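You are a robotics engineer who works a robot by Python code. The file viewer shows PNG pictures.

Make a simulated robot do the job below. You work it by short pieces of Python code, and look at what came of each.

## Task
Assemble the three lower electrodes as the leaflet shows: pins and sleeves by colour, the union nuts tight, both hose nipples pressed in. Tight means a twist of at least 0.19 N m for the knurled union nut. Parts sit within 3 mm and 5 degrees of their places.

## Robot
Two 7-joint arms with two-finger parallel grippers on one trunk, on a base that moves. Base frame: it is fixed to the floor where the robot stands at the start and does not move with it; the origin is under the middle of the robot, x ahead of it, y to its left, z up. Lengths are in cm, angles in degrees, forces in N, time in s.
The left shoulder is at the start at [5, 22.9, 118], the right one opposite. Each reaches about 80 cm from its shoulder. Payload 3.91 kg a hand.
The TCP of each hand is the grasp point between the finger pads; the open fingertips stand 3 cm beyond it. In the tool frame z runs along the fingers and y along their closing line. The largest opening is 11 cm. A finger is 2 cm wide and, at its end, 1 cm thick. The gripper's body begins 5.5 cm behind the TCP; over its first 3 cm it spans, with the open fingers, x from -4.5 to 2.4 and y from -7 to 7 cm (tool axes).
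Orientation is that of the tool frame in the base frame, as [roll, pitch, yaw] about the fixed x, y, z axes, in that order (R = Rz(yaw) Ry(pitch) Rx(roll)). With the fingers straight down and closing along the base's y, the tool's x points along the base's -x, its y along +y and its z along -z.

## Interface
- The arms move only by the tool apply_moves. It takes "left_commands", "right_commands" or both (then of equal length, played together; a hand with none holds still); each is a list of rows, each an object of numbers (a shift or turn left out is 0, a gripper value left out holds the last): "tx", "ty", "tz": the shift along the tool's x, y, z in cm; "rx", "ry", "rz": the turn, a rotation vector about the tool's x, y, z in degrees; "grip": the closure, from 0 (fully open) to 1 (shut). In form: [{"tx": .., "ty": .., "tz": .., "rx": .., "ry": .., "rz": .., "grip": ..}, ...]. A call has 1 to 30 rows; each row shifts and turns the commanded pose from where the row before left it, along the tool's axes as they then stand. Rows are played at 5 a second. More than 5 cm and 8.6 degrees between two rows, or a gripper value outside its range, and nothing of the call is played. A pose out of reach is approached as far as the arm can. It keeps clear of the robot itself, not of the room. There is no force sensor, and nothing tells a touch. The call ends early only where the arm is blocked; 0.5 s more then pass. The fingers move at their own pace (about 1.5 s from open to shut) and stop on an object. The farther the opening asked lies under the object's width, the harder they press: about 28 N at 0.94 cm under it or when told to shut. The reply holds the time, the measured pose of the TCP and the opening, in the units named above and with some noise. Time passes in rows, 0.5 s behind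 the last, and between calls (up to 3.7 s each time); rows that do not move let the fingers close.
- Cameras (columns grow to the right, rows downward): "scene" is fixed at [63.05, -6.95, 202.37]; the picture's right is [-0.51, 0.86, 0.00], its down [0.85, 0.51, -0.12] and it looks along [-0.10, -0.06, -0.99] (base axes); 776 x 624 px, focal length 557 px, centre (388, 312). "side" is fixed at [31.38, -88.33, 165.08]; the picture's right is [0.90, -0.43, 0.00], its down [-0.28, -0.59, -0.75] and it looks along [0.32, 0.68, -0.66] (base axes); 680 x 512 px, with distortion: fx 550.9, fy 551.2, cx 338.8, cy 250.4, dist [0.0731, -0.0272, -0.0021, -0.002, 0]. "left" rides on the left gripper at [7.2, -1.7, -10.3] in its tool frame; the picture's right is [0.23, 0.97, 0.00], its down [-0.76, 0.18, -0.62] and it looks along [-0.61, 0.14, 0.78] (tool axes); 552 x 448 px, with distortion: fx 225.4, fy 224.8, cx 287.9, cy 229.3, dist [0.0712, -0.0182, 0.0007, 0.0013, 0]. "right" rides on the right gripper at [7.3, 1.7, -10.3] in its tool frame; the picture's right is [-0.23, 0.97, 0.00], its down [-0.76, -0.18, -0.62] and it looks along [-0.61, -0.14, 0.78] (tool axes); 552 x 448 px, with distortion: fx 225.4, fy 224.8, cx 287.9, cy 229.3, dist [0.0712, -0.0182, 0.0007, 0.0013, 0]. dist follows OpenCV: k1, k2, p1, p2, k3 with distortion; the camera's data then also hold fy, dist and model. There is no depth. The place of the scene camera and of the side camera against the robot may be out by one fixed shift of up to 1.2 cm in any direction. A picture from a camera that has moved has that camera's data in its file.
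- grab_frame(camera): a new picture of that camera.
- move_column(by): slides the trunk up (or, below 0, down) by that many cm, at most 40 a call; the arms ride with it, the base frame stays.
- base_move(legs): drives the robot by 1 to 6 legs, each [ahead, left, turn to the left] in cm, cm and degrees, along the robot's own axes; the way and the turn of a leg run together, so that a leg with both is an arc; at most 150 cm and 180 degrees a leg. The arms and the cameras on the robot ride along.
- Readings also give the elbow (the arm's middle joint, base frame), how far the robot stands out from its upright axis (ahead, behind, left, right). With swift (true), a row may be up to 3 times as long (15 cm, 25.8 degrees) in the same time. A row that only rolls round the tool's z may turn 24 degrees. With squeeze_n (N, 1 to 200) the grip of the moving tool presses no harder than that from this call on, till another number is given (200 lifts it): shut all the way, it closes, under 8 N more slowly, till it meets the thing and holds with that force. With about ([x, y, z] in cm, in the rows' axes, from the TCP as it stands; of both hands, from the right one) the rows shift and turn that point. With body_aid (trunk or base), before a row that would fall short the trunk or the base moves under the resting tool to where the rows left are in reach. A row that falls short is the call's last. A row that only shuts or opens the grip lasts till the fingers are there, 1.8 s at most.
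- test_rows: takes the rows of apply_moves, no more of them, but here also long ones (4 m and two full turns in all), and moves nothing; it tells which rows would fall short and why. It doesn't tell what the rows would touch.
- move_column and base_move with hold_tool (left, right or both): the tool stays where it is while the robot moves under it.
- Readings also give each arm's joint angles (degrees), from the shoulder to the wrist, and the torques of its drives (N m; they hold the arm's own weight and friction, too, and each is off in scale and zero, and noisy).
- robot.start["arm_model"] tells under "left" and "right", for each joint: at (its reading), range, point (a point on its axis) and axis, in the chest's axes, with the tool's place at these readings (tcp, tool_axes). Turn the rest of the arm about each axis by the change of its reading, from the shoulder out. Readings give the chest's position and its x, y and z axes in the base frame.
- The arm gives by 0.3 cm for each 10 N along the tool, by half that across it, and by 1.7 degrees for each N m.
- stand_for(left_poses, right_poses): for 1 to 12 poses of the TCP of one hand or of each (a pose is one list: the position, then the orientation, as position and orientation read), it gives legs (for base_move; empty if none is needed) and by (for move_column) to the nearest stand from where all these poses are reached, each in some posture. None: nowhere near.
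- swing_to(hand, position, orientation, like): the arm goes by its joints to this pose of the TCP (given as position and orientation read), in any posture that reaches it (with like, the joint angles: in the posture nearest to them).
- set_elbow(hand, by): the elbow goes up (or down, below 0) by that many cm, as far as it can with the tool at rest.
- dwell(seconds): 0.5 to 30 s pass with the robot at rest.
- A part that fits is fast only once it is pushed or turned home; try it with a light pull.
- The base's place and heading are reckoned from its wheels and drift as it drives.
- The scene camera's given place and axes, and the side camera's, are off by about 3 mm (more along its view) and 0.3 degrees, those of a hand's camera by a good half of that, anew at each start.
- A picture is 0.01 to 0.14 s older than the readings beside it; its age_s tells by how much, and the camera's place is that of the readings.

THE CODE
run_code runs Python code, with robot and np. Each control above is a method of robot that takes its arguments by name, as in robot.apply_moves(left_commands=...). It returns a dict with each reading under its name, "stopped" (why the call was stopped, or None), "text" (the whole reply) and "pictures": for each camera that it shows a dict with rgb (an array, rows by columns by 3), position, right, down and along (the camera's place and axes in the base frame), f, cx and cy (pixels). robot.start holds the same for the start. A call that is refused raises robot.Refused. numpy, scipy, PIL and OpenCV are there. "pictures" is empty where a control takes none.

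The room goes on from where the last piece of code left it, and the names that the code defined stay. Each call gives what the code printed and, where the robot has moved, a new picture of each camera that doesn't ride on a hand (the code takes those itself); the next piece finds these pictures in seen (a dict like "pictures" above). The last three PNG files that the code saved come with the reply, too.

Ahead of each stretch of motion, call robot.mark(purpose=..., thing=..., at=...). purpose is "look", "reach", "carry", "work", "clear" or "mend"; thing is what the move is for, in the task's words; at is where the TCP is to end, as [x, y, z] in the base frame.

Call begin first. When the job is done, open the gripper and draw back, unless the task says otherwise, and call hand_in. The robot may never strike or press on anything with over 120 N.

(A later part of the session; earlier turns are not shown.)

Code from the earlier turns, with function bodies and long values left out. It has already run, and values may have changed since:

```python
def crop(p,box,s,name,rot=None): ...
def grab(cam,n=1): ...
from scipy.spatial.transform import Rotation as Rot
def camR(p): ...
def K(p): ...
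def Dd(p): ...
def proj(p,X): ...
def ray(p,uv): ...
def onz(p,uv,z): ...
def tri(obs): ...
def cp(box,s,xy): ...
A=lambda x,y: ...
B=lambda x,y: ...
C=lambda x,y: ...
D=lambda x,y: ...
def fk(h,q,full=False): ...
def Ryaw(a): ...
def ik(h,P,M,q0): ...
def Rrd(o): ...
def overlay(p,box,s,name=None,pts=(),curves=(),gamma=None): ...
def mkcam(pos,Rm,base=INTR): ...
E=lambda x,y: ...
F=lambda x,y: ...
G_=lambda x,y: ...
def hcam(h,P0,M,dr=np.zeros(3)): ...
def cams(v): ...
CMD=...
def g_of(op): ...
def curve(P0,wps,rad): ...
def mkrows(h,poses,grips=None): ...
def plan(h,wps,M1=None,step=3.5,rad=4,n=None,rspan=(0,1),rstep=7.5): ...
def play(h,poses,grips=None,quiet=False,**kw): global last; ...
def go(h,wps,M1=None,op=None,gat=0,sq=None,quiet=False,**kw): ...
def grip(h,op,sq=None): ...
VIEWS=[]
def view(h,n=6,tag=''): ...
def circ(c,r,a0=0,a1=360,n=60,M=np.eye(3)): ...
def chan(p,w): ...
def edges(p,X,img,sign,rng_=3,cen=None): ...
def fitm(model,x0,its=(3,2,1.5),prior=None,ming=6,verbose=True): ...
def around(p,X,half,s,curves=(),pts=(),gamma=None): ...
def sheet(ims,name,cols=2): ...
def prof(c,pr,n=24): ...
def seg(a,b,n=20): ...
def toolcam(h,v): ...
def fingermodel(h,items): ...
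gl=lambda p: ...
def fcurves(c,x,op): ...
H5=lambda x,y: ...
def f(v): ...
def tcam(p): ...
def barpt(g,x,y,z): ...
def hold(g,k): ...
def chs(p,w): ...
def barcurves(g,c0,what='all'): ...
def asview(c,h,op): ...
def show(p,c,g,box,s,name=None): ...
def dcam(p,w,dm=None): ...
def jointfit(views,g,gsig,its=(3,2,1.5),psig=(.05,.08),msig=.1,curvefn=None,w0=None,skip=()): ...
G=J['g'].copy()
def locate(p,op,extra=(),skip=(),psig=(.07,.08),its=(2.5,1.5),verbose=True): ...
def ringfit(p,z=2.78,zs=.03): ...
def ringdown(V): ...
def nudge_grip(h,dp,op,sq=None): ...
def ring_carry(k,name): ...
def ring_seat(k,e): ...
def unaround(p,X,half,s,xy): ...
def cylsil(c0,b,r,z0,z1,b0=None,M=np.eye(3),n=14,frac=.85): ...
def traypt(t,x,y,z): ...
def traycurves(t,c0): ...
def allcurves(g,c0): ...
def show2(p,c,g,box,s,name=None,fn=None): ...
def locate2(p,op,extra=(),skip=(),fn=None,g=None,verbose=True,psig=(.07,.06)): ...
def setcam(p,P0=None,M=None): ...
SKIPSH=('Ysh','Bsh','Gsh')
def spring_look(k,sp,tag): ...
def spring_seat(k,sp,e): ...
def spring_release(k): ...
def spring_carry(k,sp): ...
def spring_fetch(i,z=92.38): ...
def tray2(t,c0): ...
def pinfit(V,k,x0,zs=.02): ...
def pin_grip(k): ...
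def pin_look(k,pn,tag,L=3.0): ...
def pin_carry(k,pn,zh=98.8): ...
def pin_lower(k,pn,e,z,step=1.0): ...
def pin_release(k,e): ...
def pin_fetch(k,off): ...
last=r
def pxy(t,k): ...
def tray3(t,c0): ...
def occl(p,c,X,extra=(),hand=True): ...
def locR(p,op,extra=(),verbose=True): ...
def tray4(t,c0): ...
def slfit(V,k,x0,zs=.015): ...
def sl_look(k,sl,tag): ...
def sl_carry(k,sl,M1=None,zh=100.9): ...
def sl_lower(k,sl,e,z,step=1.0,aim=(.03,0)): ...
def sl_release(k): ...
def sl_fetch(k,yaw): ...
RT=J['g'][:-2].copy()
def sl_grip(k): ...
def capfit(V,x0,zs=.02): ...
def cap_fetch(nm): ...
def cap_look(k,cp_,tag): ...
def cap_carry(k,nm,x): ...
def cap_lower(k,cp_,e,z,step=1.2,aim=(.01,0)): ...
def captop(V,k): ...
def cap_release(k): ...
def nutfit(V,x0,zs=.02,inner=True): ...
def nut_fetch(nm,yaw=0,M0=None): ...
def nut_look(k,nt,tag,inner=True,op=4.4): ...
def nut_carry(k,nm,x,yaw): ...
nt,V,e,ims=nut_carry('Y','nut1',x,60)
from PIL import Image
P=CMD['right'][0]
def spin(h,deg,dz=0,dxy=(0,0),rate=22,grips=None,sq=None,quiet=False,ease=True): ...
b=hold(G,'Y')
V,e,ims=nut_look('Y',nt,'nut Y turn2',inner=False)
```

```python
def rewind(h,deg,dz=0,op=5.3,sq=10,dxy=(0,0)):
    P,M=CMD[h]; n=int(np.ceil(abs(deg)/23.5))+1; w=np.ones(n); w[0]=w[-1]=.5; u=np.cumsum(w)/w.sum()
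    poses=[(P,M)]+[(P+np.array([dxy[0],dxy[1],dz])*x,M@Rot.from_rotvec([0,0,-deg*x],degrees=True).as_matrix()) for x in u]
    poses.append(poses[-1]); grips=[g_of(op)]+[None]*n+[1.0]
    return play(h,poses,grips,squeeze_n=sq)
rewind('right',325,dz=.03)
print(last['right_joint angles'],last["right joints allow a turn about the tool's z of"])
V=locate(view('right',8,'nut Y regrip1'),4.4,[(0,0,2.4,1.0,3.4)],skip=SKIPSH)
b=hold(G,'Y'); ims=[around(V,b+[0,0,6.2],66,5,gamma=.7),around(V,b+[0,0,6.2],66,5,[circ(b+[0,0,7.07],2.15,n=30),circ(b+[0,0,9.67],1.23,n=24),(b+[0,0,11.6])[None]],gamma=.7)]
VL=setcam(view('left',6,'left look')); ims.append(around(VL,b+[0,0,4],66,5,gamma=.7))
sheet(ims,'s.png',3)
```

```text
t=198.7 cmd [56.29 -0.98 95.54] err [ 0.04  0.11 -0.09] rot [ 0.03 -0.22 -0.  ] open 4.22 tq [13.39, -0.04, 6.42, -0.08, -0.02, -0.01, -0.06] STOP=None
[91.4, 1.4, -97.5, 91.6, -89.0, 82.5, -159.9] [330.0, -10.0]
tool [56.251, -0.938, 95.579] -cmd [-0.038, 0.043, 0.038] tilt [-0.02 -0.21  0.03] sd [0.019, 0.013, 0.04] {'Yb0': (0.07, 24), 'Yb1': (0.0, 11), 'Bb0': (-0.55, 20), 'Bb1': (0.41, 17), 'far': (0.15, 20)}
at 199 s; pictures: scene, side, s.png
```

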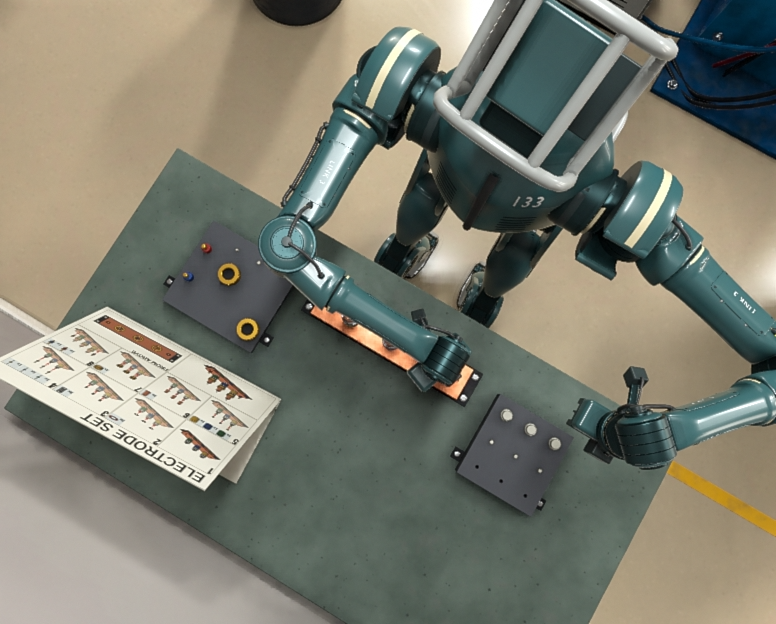

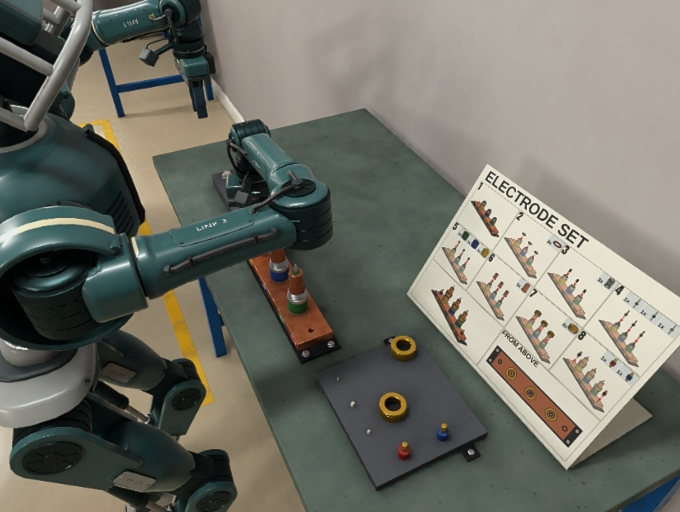

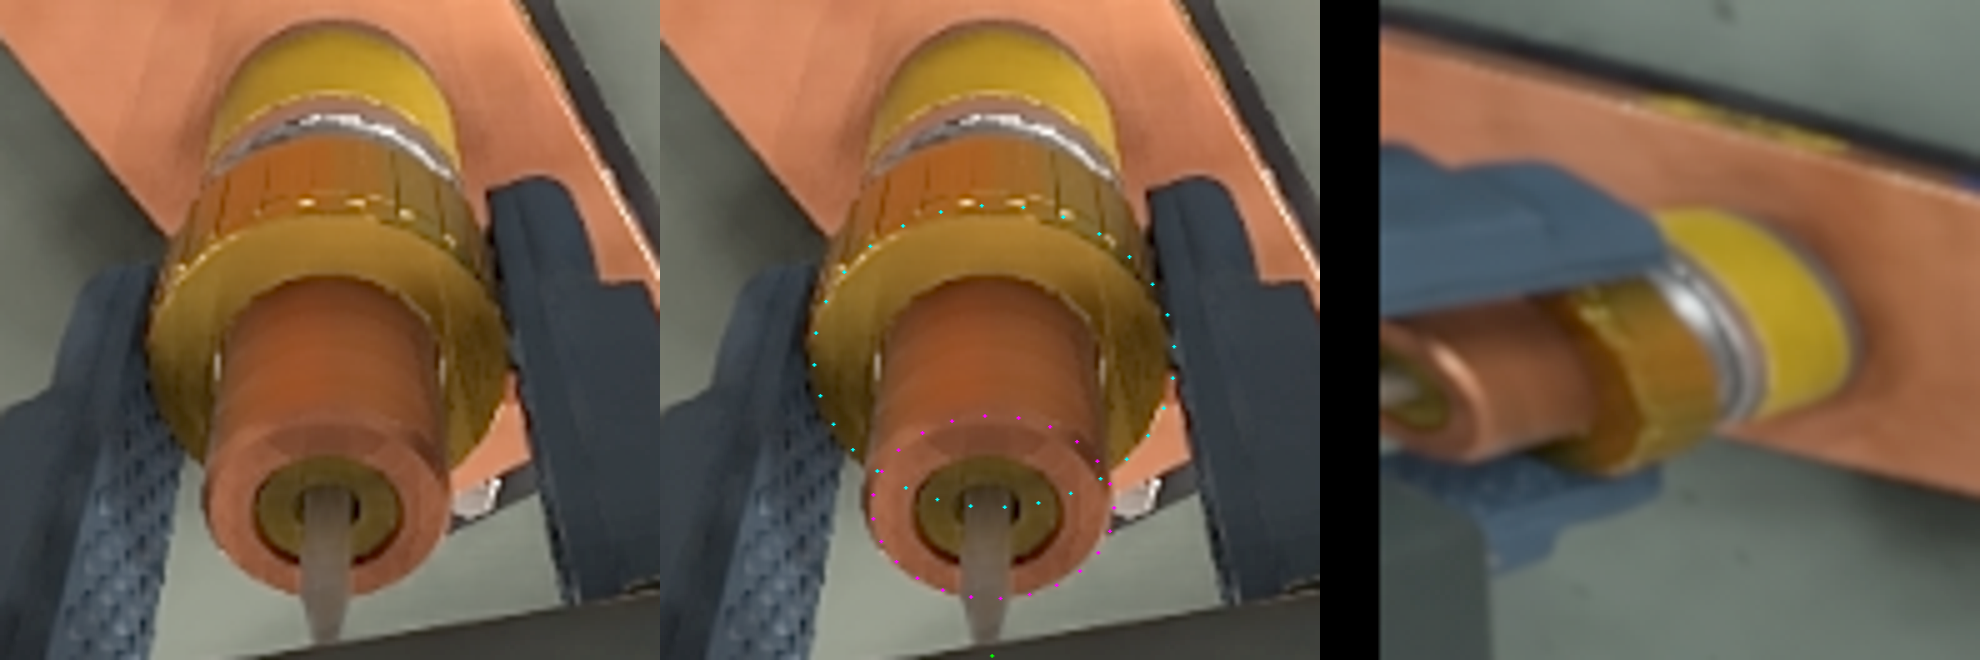

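```python
def tq7(): return last['right_joint torques'][6]
def look_nut(k,tag,zt):
    V=locate(view('right',8,tag),4.4,[(0,0,2.4,1.0,3.4)],skip=SKIPSH); b=hold(G,k)
    return V,[around(V,b+[0,0,6.2],66,5,gamma=.7),around(V,b+[0,0,6.2],66,5,[circ(b+[0,0,zt],2.15,n=30),circ(b+[0,0,9.67],1.23,n=24),(b+[0,0,11.6])[None]],gamma=.7)]
for d in (165,160):
    spin('right',d,dz=-.25*d/360)
    if tq7()>.17: break
print(last['right_joint angles'])
V,ims=look_nut('Y','nut Y stroke2',6.85); sheet(ims,'s.png',2)
```

```text
t=200.9 cmd [56.29 -0.98 95.43] err [-0.13 -0.01 -0.07] rot [-0.13 -0.29 -0.4 ] open 4.24 tq [13.77, -0.45, 7.07, -0.94, -0.18, -0.6, -0.03] STOP=None
t=203.3 cmd [56.29 -0.98 95.31] err [ 0.02 -0.07 -0.02] rot [-0.15  0.17 -0.3 ] open 4.19 tq [13.28, -0.34, 6.96, -0.96, -0.14, -0.63, -0.06] STOP=None
[96.5, 0.4, -103.4, 91.4, -83.5, 76.6, 164.8]
tool [56.275, -1.01, 95.44] -cmd [-0.014, -0.029, 0.125] tilt [-0.12  0.12 -0.2 ] sd [0.017, 0.012, 0.045] {'Yb0': (-0.3, 24), 'Bb0': (-0.08, 24), 'far': (0.1, 26)}
at 203 s; pictures: scene, side, s.png
```

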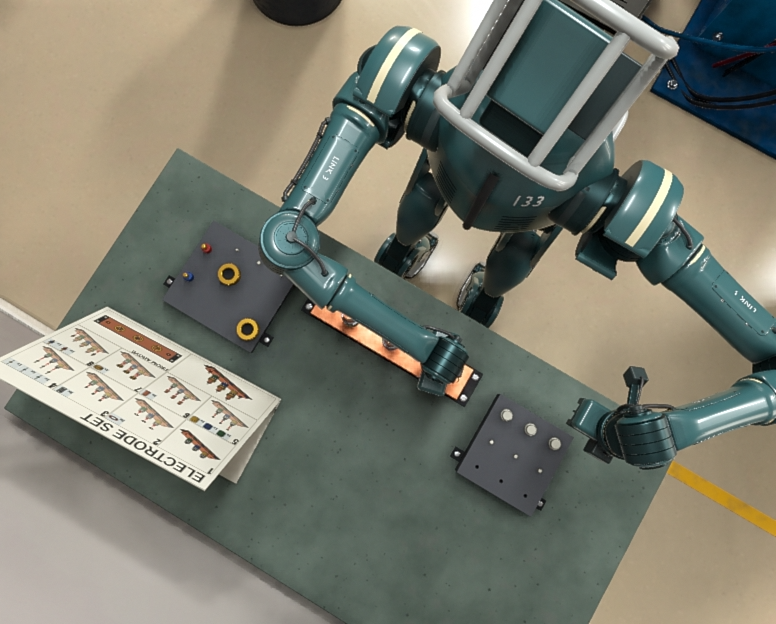

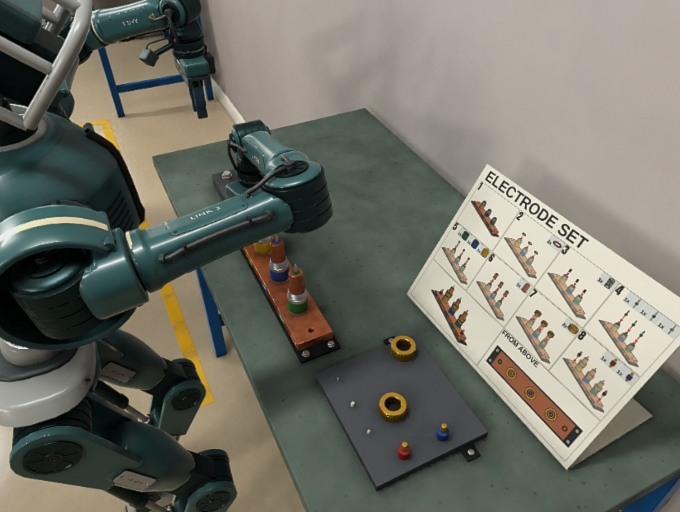

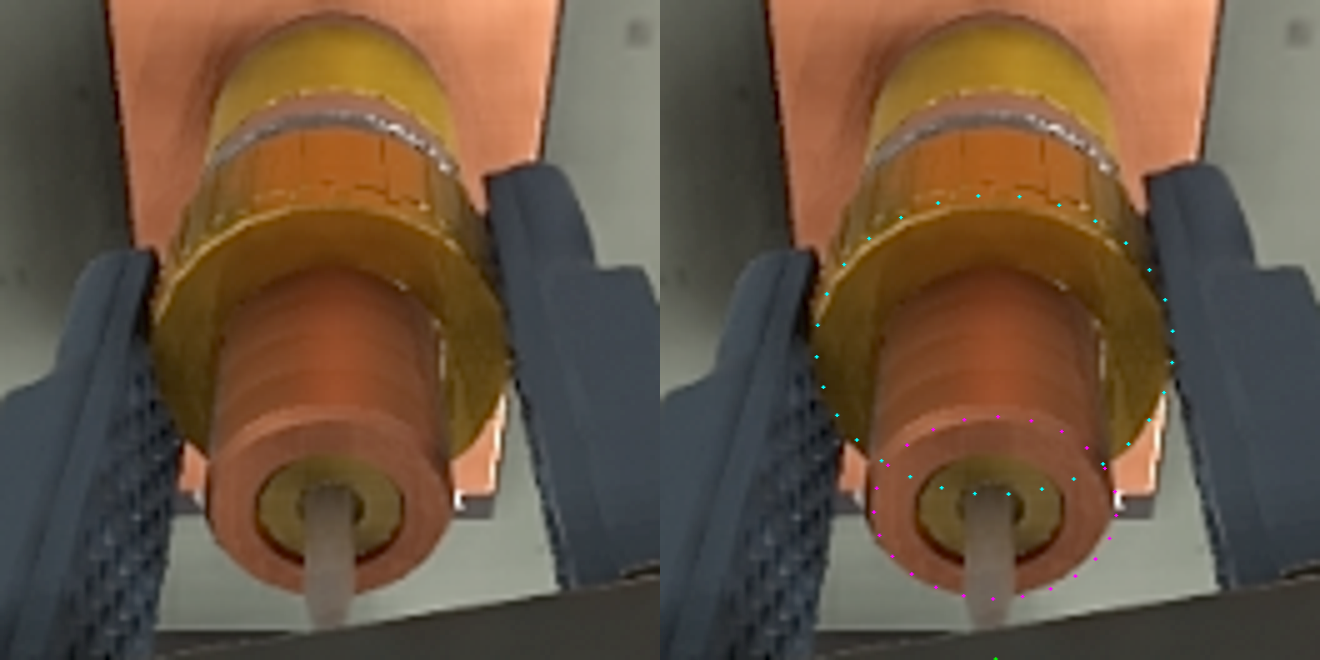

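```python
VL2=setcam(view('left',12,'left look2'))
b=hold(G,'Y')
c=proj(VL,b+[0,0,5])[0].round().astype(int); box=(max(c[0]-40,0),c[1]-40,max(c[0]-40,0)+80,c[1]+40)
ims=[overlay(v,box,8,gamma=.7) for v in (VL,VL2)]
vs={v['tag']:v for v in VIEWS}
for t in ('nut Y turn2','nut Y stroke2'):
    ims.append(overlay(vs[t],(246,130,326,210),8,gamma=.7))
sheet(ims,'s.png',2)
```

```text
at 203 s; pictures: s.png
```

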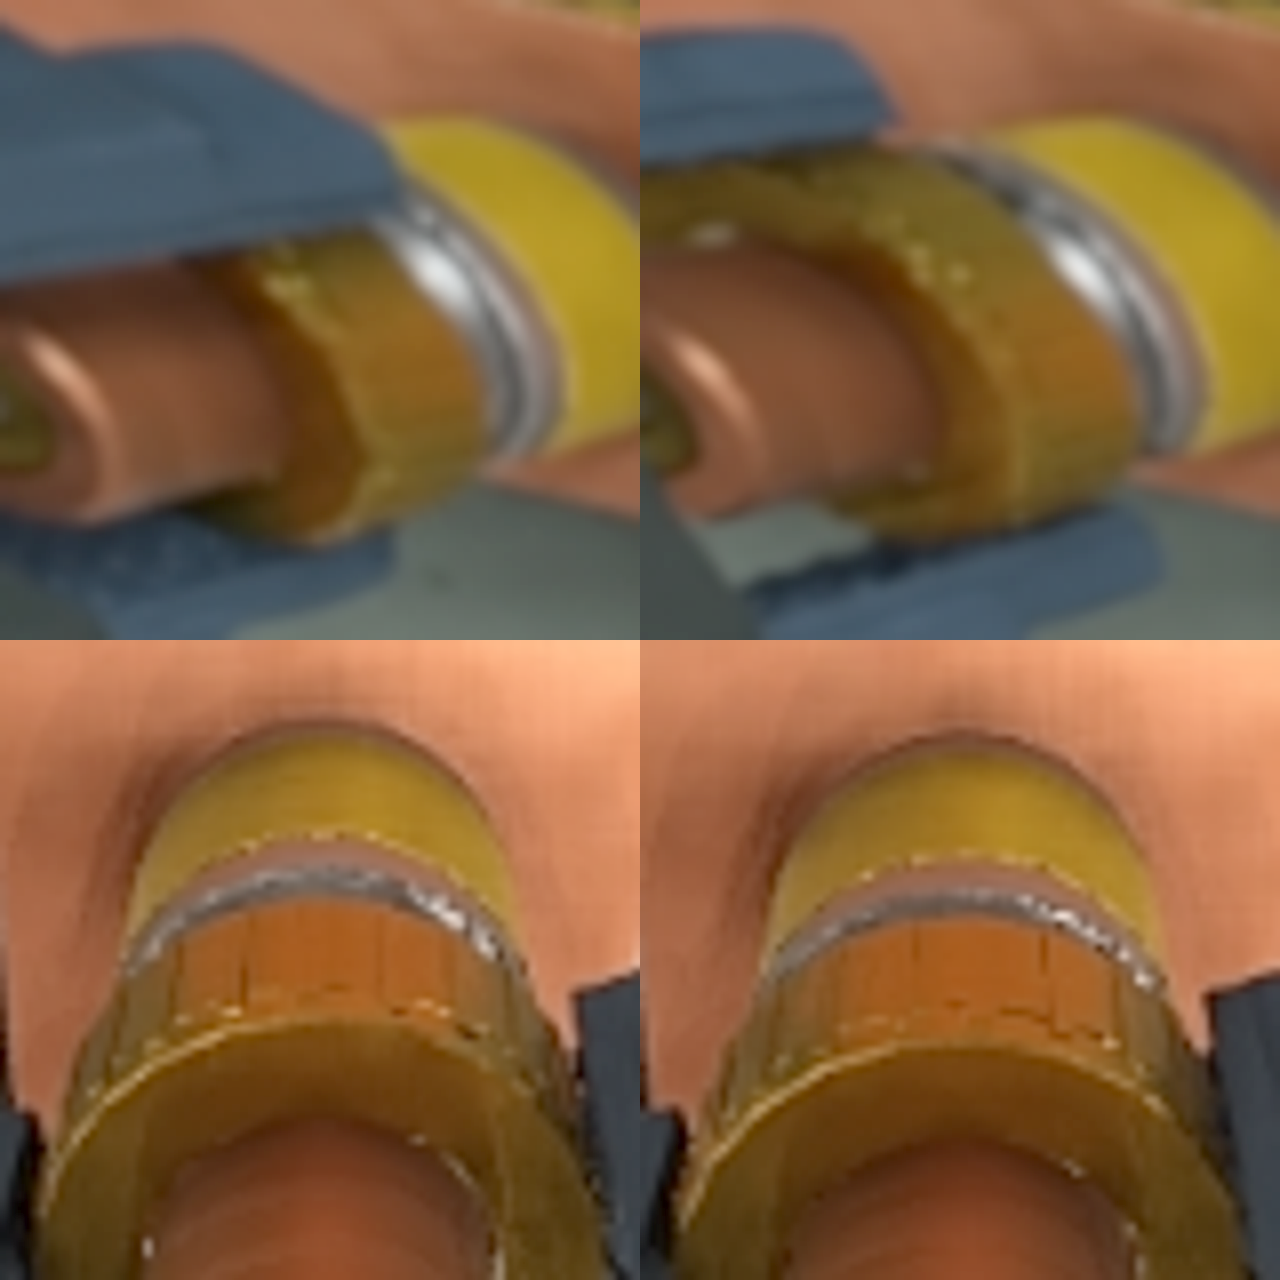

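```python
rewind('right',325,dz=.05)
for d in (110,110,105):
    spin('right',d,dz=-.22*d/360)
    if tq7()>.15: break
print(last['right_joint angles'])
V,ims=look_nut('Y','nut Y stroke3',6.7)
VL3=setcam(view('left',12,'left look3'))
ims+= [overlay(v,box,8,gamma=.7) for v in (VL2,VL3)]
sheet(ims,'s.png',2)
```

```text
t=208.3 cmd [56.29 -0.98 95.36] err [ 0.02 -0.03 -0.09] rot [ 0.26  0.12 -0.1 ] open 4.21 tq [13.26, 0.1, 6.38, -0.27, 0.0, 0.0, -0.01] STOP=None
t=209.9 cmd [56.29 -0.98 95.3 ] err [ 0.01 -0.03  0.04] rot [ 0.01 -0.14 -0.4 ] open 4.2 tq [13.93, 0.08, 6.87, -1.04, -0.25, -0.47, 0.04] STOP=None
t=211.5 cmd [56.29 -0.98 95.23] err [-0.03 -0.03  0.06] rot [-0.05  0.09 -0.2 ] open 4.2 tq [13.44, 0.13, 7.11, -1.55, -0.41, -0.33, -0.01] STOP=None
t=213.1 cmd [56.29 -0.98 95.17] err [-0.07 -0.04 -0.12] rot [ 0.  -0.  -0.2] open 4.2 tq [14.13, 0.25, 6.39, -1.57, -0.28, -0.36, 0.04] STOP=None
[96.6, 0.4, -103.4, 91.5, -83.6, 76.5, 164.7]
tool [56.278, -0.973, 95.273] -cmd [-0.012, 0.008, 0.107] tilt [-0.01 -0.01 -0.09] sd [0.017, 0.012, 0.045] {'Yb0': (-0.27, 24), 'Bb0': (-0.05, 24), 'far': (0.19, 26)}
at 213 s; pictures: scene, side, s.png
```

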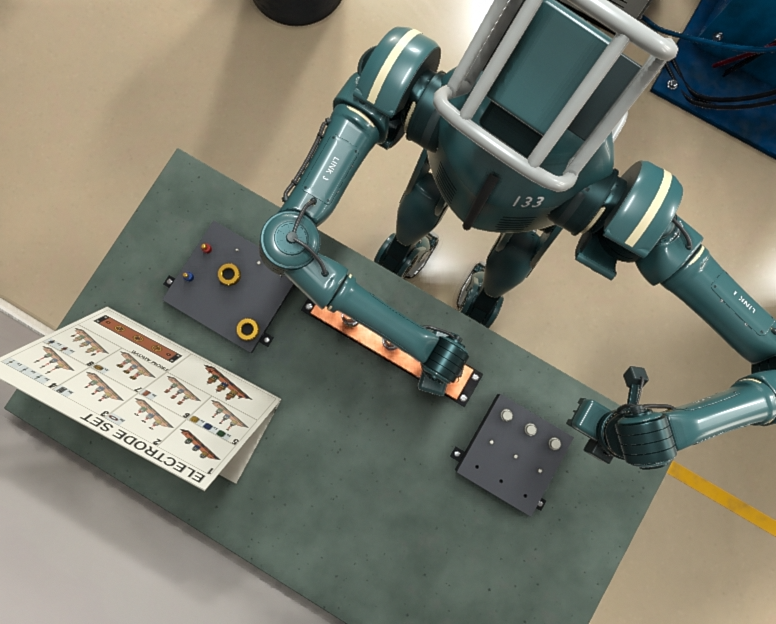

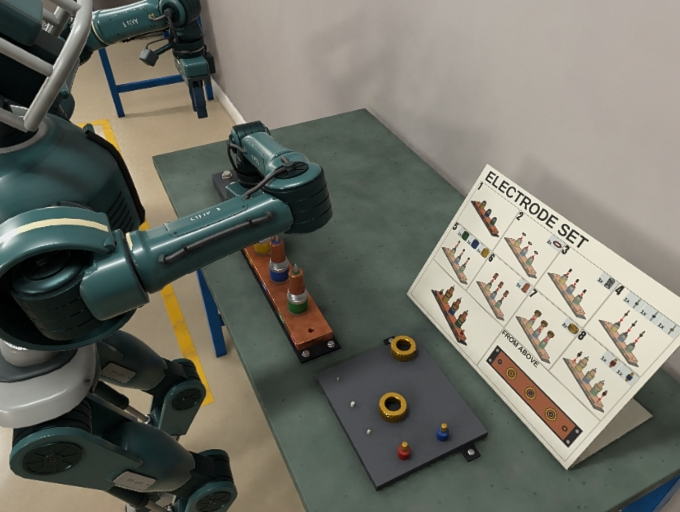

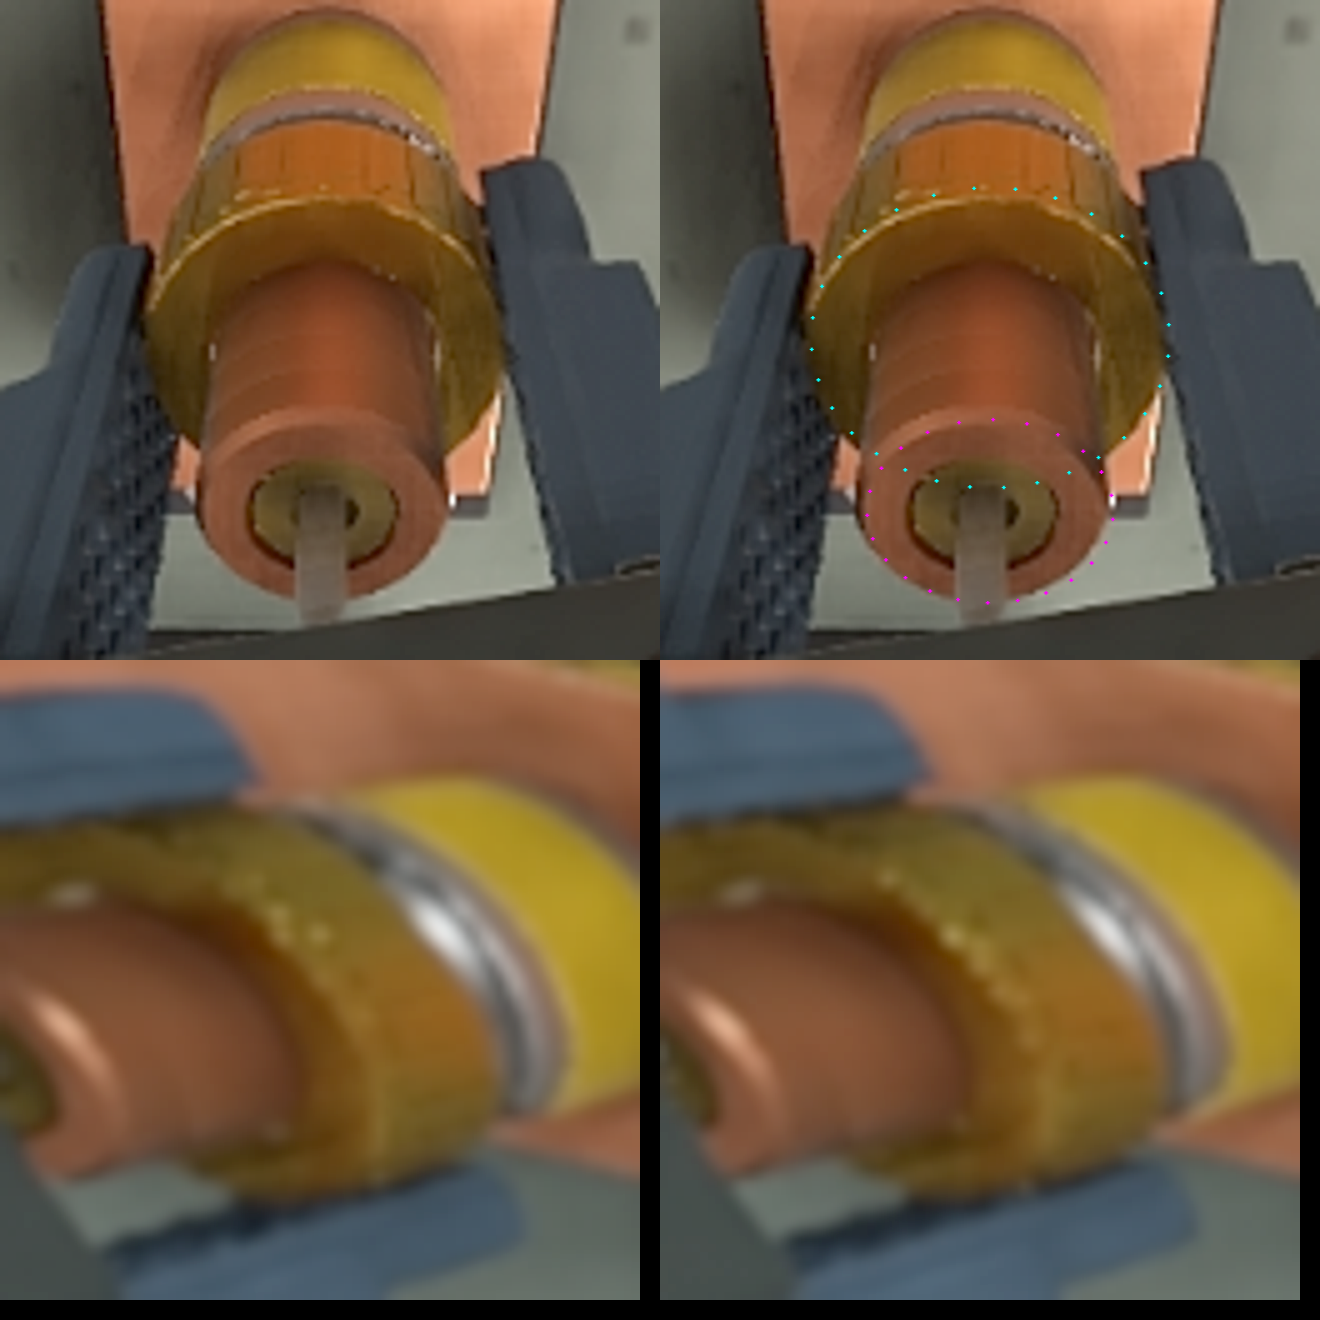

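```python
rewind('right',325,dz=.03)
tot=0
for d in (88,80,80,77):
    spin('right',d,dz=-.2*d/360); tot+=d
    if tq7()>.15: break
print(tot,last['right_joint angles'])
V,ims=look_nut('Y','nut Y stroke4',6.6)
VL4=setcam(view('left',12,'left look4'))
ims+= [overlay(v,box,8,gamma=.7) for v in (VL3,VL4)]
sheet(ims,'s.png',2)
```

```text
t=218.2 cmd [56.29 -0.98 95.2 ] err [ 0.08  0.17 -0.14] rot [ 0.03  0.09 -0.4 ] open 4.25 tq [13.37, 0.05, 6.15, -0.36, -0.01, 0.06, -0.01] STOP=None
t=219.6 cmd [56.29 -0.98 95.15] err [ 0.1   0.01 -0.08] rot [-0.09  0.03 -0.4 ] open 4.25 tq [13.14, -0.89, 7.05, 0.29, 0.19, -0.65, 0.03] STOP=None
t=221.0 cmd [56.29 -0.98 95.1 ] err [ 0.01 -0.09 -0.07] rot [-0.38  0.16 -0.4 ] open 4.25 tq [13.83, -0.18, 7.51, -0.58, -0.31, -0.81, 0.08] STOP=None
t=222.3 cmd [56.29 -0.98 95.06] err [-0.11 -0.01 -0.04] rot [ 0.09  0.2  -0.4 ] open 4.25 tq [14.32, 0.09, 6.65, -1.97, -0.55, -0.45, 0.03] STOP=None
t=223.6 cmd [56.29 -0.98 95.02] err [-0.11  0.11 -0.1 ] rot [ 0.22 -0.05 -0.3 ] open 4.25 tq [14.08, 0.39, 6.34, -1.53, -0.4, -0.37, 0.01] STOP=None
325 [95.9, 0.4, -103.3, 91.4, -84.2, 76.5, 164.9]
tool [56.242, -0.924, 95.084] -cmd [-0.048, 0.057, 0.068] tilt [ 0.16 -0.04 -0.18] sd [0.017, 0.011, 0.042] {'Yb0': (-0.16, 24), 'Bb0': (-0.05, 24), 'far': (0.13, 26)}
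at 224 s; pictures: scene, side, s.png
```

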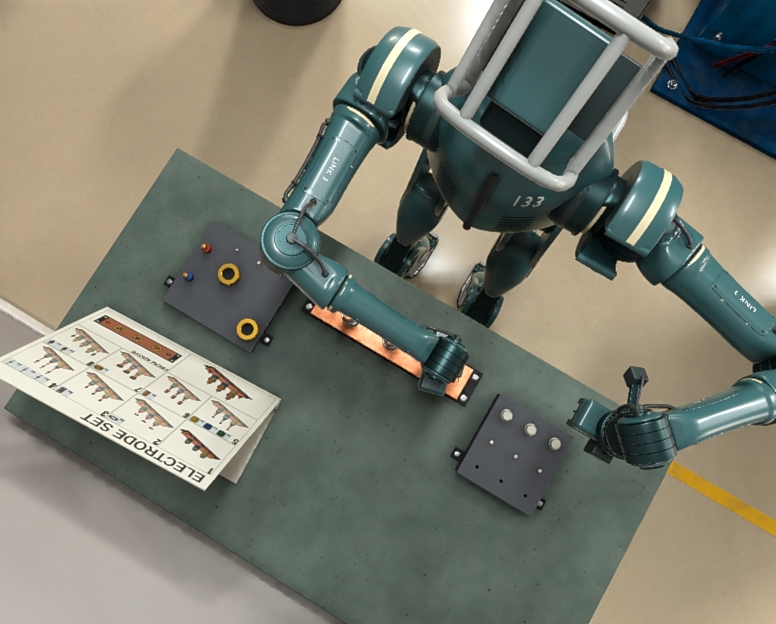

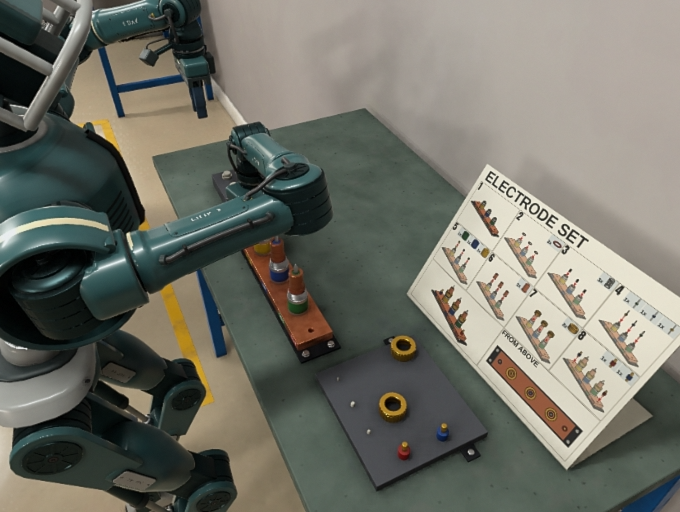

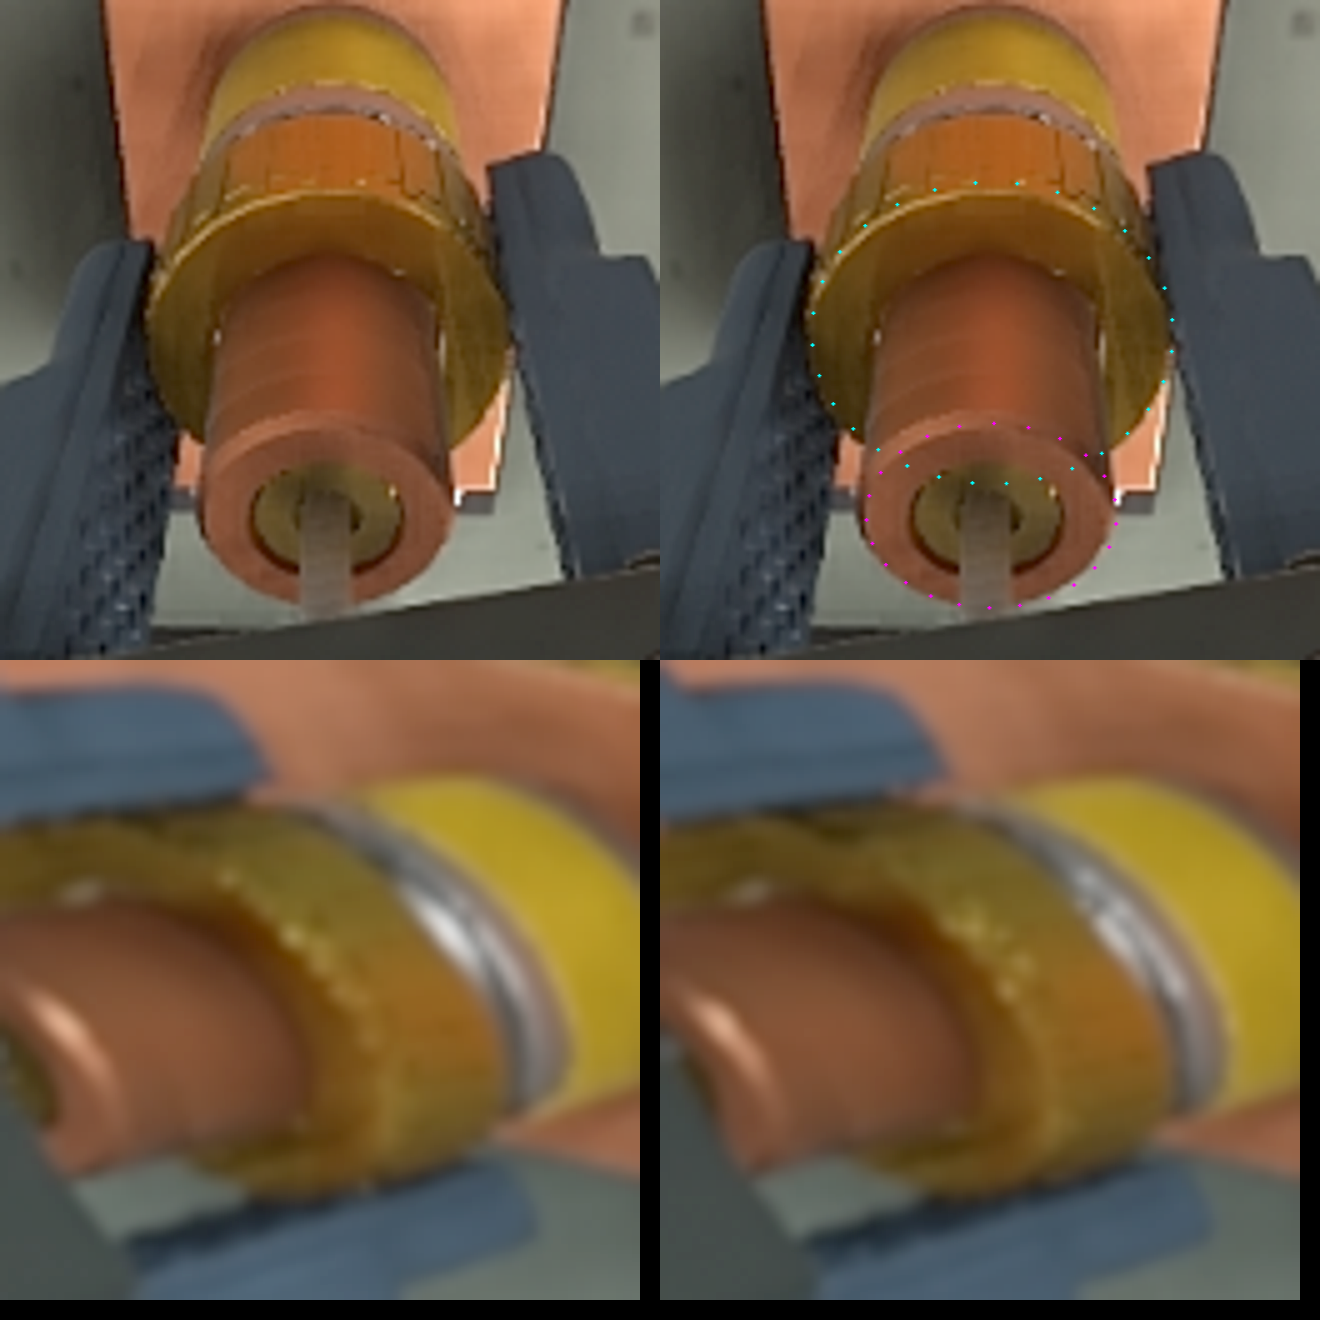

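```python
rewind('right',325,dz=.03)
tot=0
for d in (66,66,66,64,63):
    spin('right',d,dz=-.2*d/360); tot+=d
    if tq7()>.15: break
print(tot,last['right_joint angles'])
V,ims=look_nut('Y','nut Y stroke5',6.5)
VL5=setcam(view('left',12,'left look5'))
ims+= [overlay(v,box,8,gamma=.7) for v in (VL4,VL5)]
sheet(ims,'s.png',2)
```

```text
t=228.5 cmd [56.29 -0.98 95.05] err [-0.06  0.09 -0.14] rot [0.1  0.28 0.  ] open 4.3 tq [13.24, -0.01, 6.54, -0.3, -0.01, 0.03, 0.04] STOP=None
t=229.7 cmd [56.29 -0.98 95.01] err [-0.02  0.05 -0.1 ] rot [ 0.19  0.11 -0.4 ] open 4.3 tq [13.11, -1.15, 6.99, 0.19, 0.21, -0.45, 0.05] STOP=None
t=230.8 cmd [56.29 -0.98 94.97] err [-0.06  0.   -0.08] rot [-0.08 -0.27 -0.1 ] open 4.3 tq [13.02, -1.53, 6.53, -0.8, -0.15, -0.92, 0.11] STOP=None
t=232.0 cmd [56.29 -0.98 94.94] err [ 0.07  0.15 -0.12] rot [ 0.14  0.02 -0.4 ] open 4.23 tq [13.49, -0.27, 6.35, -0.63, 0.17, -0.06, 0.07] STOP=None
t=233.1 cmd [56.29 -0.98 94.9 ] err [ 0.08 -0.1  -0.1 ] rot [ 0.  -0.  -0.3] open 4.15 tq [12.98, -0.85, 7.08, -0.72, 0.07, -0.29, 0.02] STOP=None
t=234.2 cmd [56.29 -0.98 94.87] err [-0.01 -0.02 -0.09] rot [ 0.14  0.24 -0.1 ] open 4.18 tq [14.0, 2.06, 6.48, -1.53, -0.29, -0.04, 0.09] STOP=None
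325 [94.6, 0.5, -102.4, 91.2, -85.4, 77.4, 164.8]
tool [56.247, -0.889, 94.904] -cmd [-0.042, 0.092, 0.039] tilt [ 0.11  0.18 -0.03] sd [0.016, 0.011, 0.041] {'Yb0': (-0.06, 24), 'Bb0': (-0.02, 24), 'far': (0.1, 26)}
at 234 s; pictures: scene, side, s.png
```

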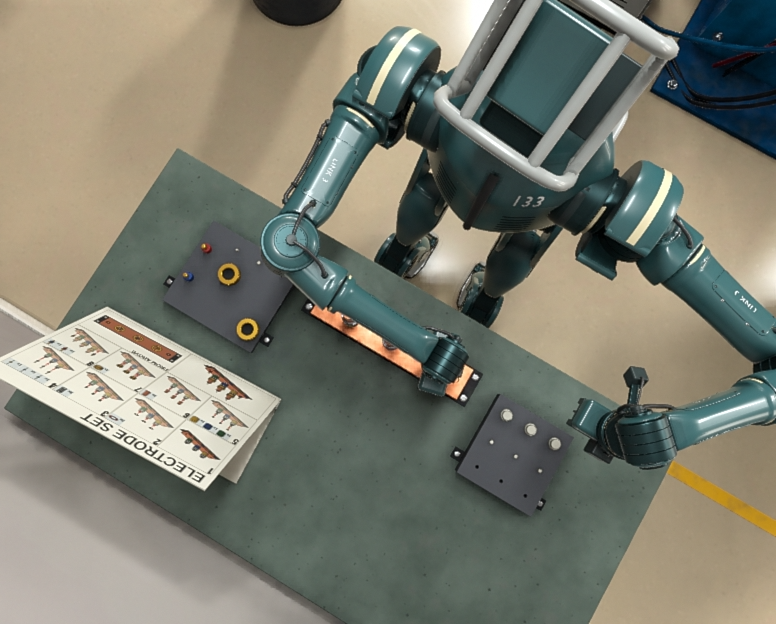

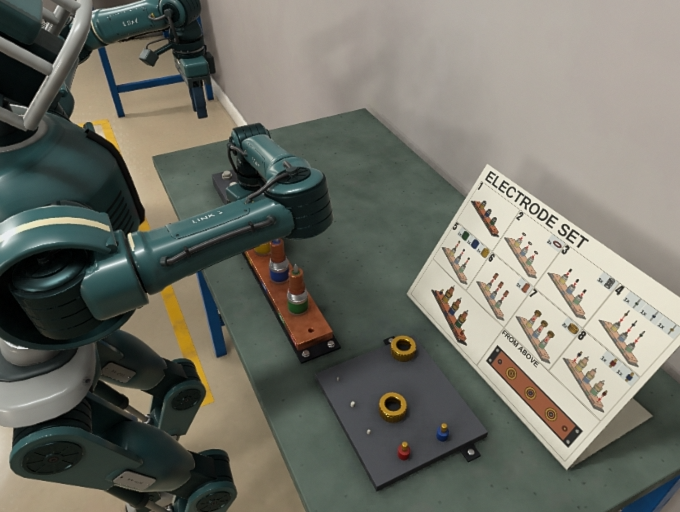

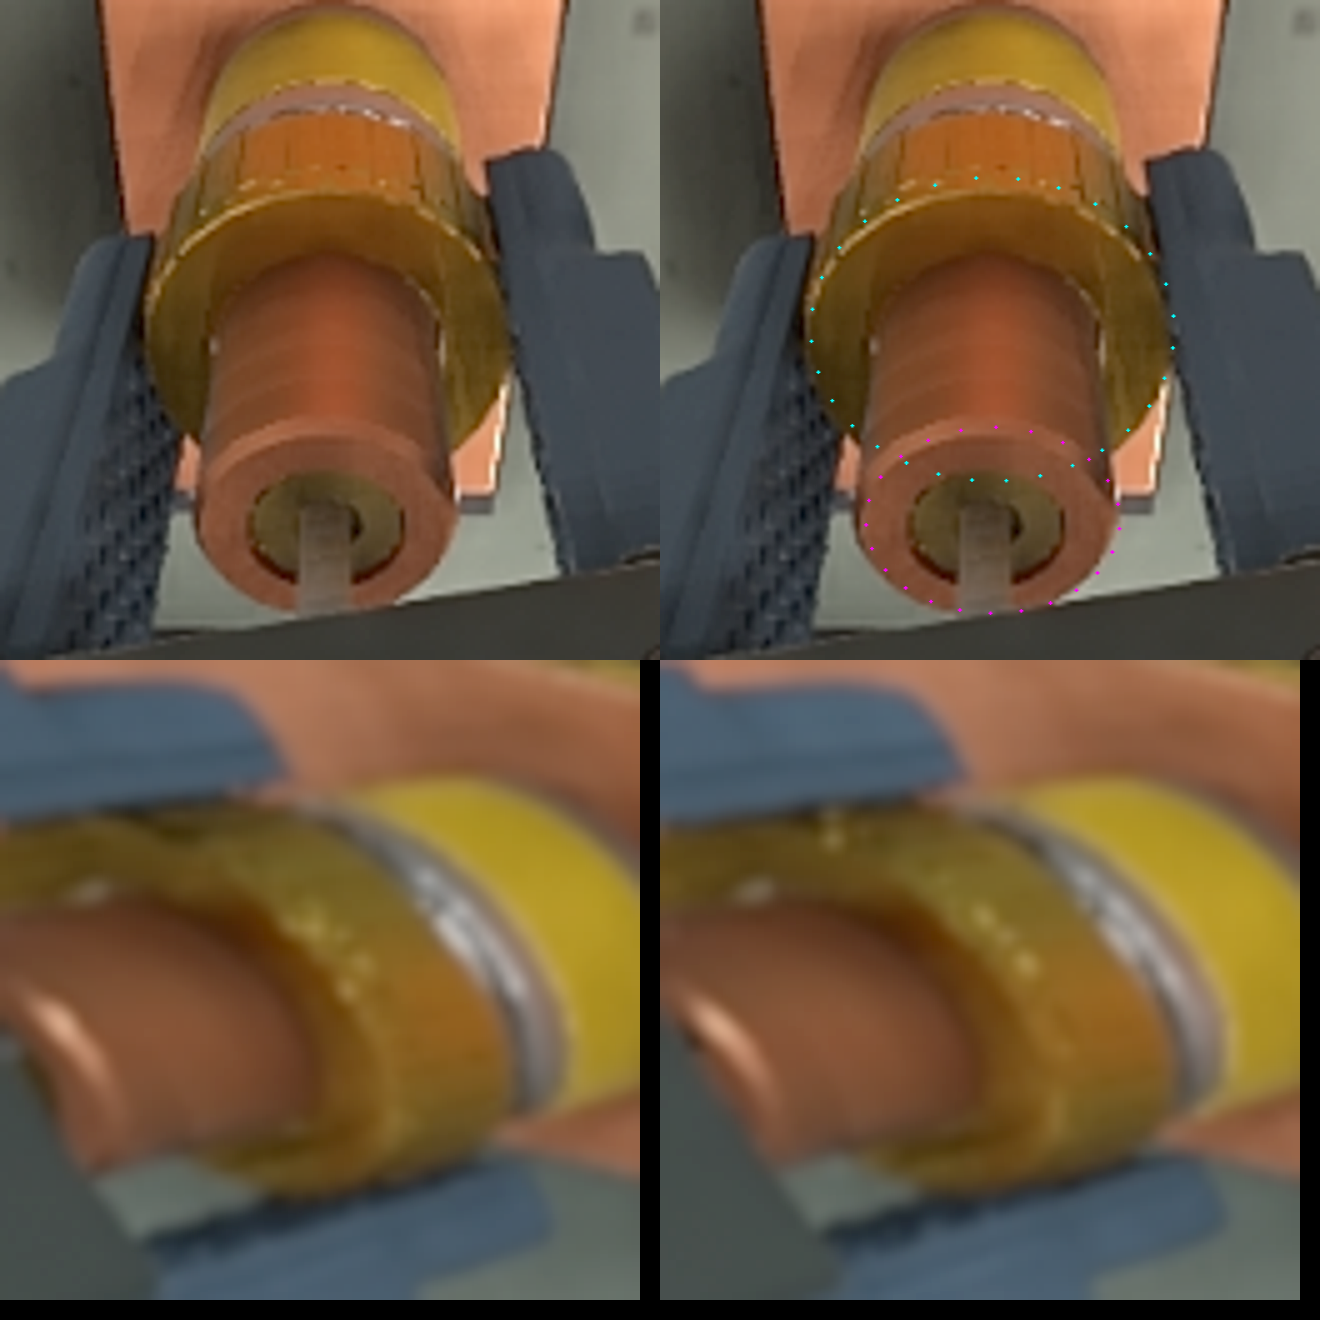

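```python
r=robot.grab_frame(camera='right'); print([k for k in r])
V0=view('right',6,'pre-tighten Y')
P,M=CMD['right']
M1=M@Rot.from_rotvec([0,0,3],degrees=True).as_matrix()
play('right',[(P,M),(P,M),(P,M),(P,M1)],[1.0,None,None,None],squeeze_n=22)
print(last['right_joint angles'])
V1=view('right',6,'post-tighten Y')
sheet([overlay(v,(246,130,326,210),8,gamma=.7) for v in (V0,V1)],'s.png',2)
```

```text
['stopped', 'text', 'taken', 'pictures']
t=235.2 cmd [56.29 -0.98 94.87] err [ 0.   -0.07 -0.09] rot [0.17 0.14 1.1 ] open 4.2 tq [13.88, 1.27, 5.83, -1.85, 0.07, 0.29, 0.55] STOP=None
[94.7, 0.7, -102.5, 91.5, -85.5, 77.3, 166.7]
at 235 s; pictures: scene, side, s.png
```

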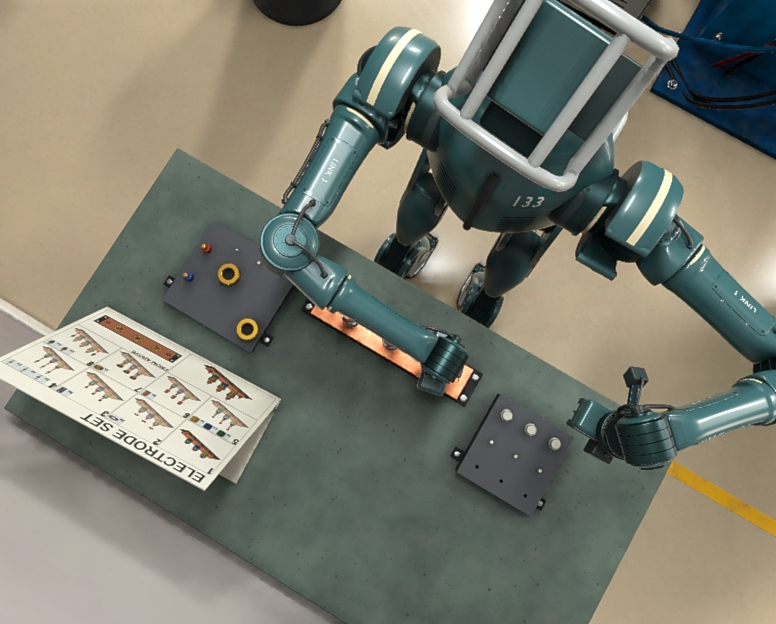

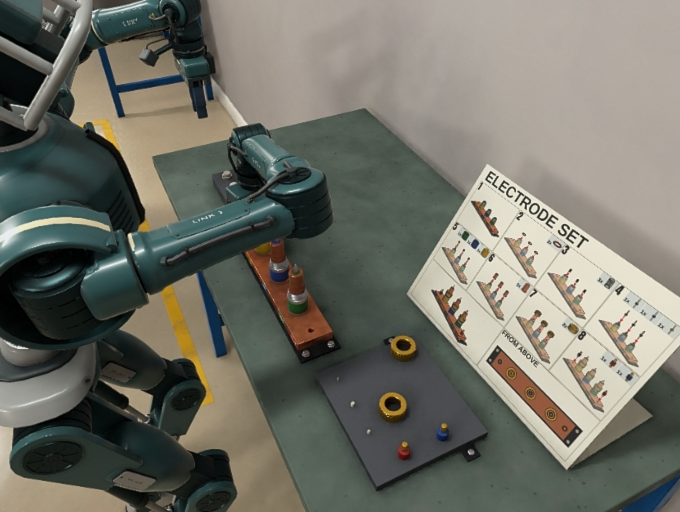

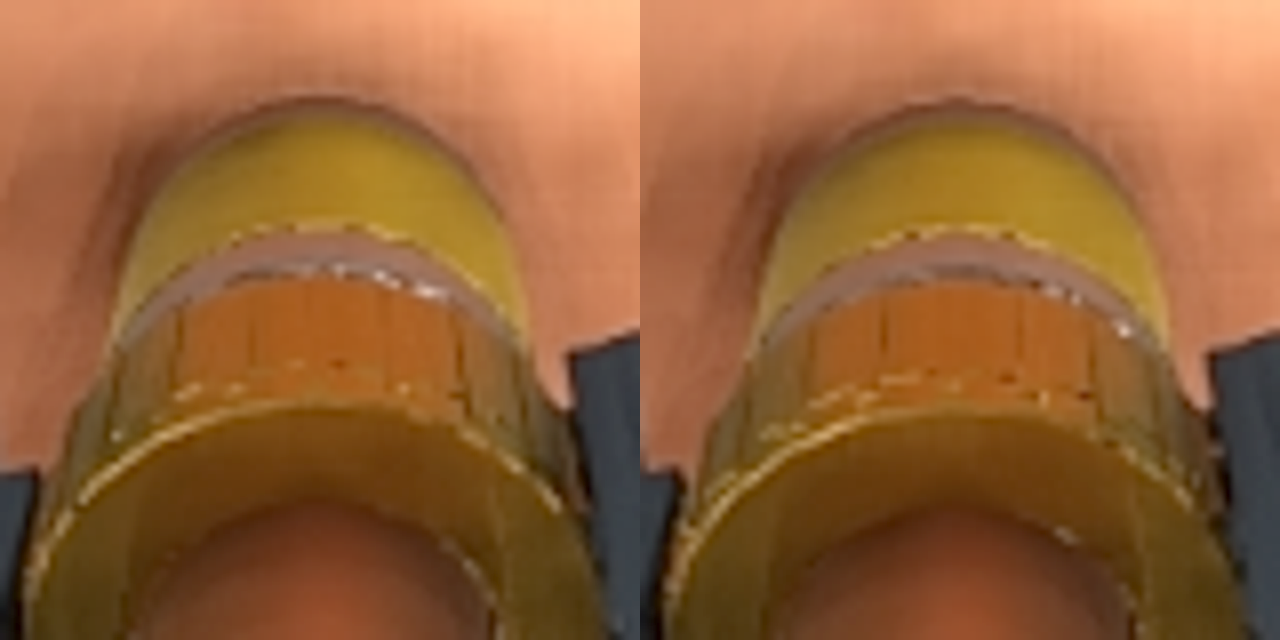

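```python
def plan_roll(h,wps,deg,n,rad=3.5,span=(0,.9)):
    "path with a roll about the tool's z of deg, spread over the rows"
    ps=plan(h,wps,None,rad=rad,n=n); M0=CMD[h][1]
    i0,i1=int(round(span[0]*n)),int(round(span[1]*n)); w=np.zeros(n); w[i0:i1]=1; w[i0]=w[i1-1]=.5
    a=np.cumsum(w)/w.sum()*deg; assert np.abs(np.diff(np.r_[0,a])).max()<8.5,np.abs(np.diff(np.r_[0,a])).max()
    return [(p,M0@Rot.from_rotvec([0,0,x],degrees=True).as_matrix()) for (p,_),x in zip(ps,a)]
def yaw_of(M): return np.degrees(np.arctan2(-M[1,0],-M[0,0]))
print(yaw_of(CMD['right'][1]), yaw_of(Ryaw(60)))
P,M=CMD['right']; b=hold(G,'Y')
robot.mark(purpose='clear',thing='union nut on the yellow holder',at=[b[0],b[1],105])
grip('right',5.5)
nm='nut2'; t=pxy(RT,nm)+[.10,-.04]; robot.mark(purpose='reach',thing='union nut',at=[*t,89.8])
ps=plan_roll('right',[[P[0],P[1],105.5],[57.5,-26,104.5],[*t,98],[*t,89.8]],-168,26,span=(0,.85))
print(np.round([p for p,_ in ps],1).tolist())
play('right',ps); print(last['right_joint angles'],yaw_of(CMD['right'][1]))
V=locR(view('right',6,'nut down '+nm),5.5); top=np.r_[pxy(RT,nm),RT[0]+RT[9]]; e=V['M'].T@(top-V['P']); print('nut in tool',e)
x=nutfit(V,e)
w=lambda z:V['P']+V['M']@(x[:3]+[0,0,z])
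VL=setcam(view('left',12,'left look6'))
sheet([around(V,top,70,5,[circ(w(0),x[4],n=24),circ(w(0),x[3],n=30)]),overlay(VL,(0,60,130,190),5,gamma=.7)],'s.png',2)
```

```text
101.99999999999999 59.99999999999999
t=235.9 cmd [56.29 -0.98 94.87] err [ 0.08  0.1  -0.22] rot [ 0.22 -0.06 -0.  ] open 5.49 tq [13.65, 0.18, 6.12, -0.54, -0.01, 0.03, 0.02] STOP=None
[[56.3, -1.0, 95.1], [56.3, -1.0, 95.9], [56.3, -1.0, 97.1], [56.3, -1.0, 98.9], [56.3, -1.0, 101.2], [56.3, -1.3, 103.9], [56.4, -4.0, 105.4], [56.6, -7.2, 105.2], [56.8, -10.5, 105.1], [56.9, -13.8, 105.0], [57.1, -17.0, 104.9], [57.2, -20.3, 104.7], [57.4, -23.6, 104.6], [57.8, -26.8, 104.1], [58.3, -29.9, 103.3], [59.0, -32.9, 102.3], [59.7, -36.0, 101.4], [60.3, -39.0, 100.4], [61.0, -42.1, 99.5], [61.6, -45.0, 98.3], [62.0, -46.5, 96.1], [62.0, -46.7, 93.8], [62.0, -46.7, 92.1], [62.0, -46.7, 90.8], [62.0, -46.7, 90.1], [62.0, -46.7, 89.8]]
t=241.4 cmd [ 62.02 -46.7   89.8 ] err [-0.1   0.12 -0.09] rot [ 0.1  0.1 -0.3] open 5.49 tq [9.8, 1.76, 6.27, 0.23, 0.06, -0.09, -0.06] STOP=None
[81.2, 68.9, -96.4, 99.4, -95.5, 76.3, -58.3] -90.00000000000001
tool [61.9, -46.639, 89.776] -cmd [-0.124, 0.064, -0.024] tilt [ 0.08  0.08 -0.22] sd [0.022, 0.036, 0.05] {'nut2t': -0.21, 'nut2i': 0.33}
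nut in tool [-0.03  0.03  1.14]
fit [-0.137, 0.141, 1.14, 2.151, 1.322] sd [0.014, 0.006, 0.02, 0.009, 0.005] rms px 0.13 used [20, 31]
at 241 s; pictures: scene, side, s.png
```

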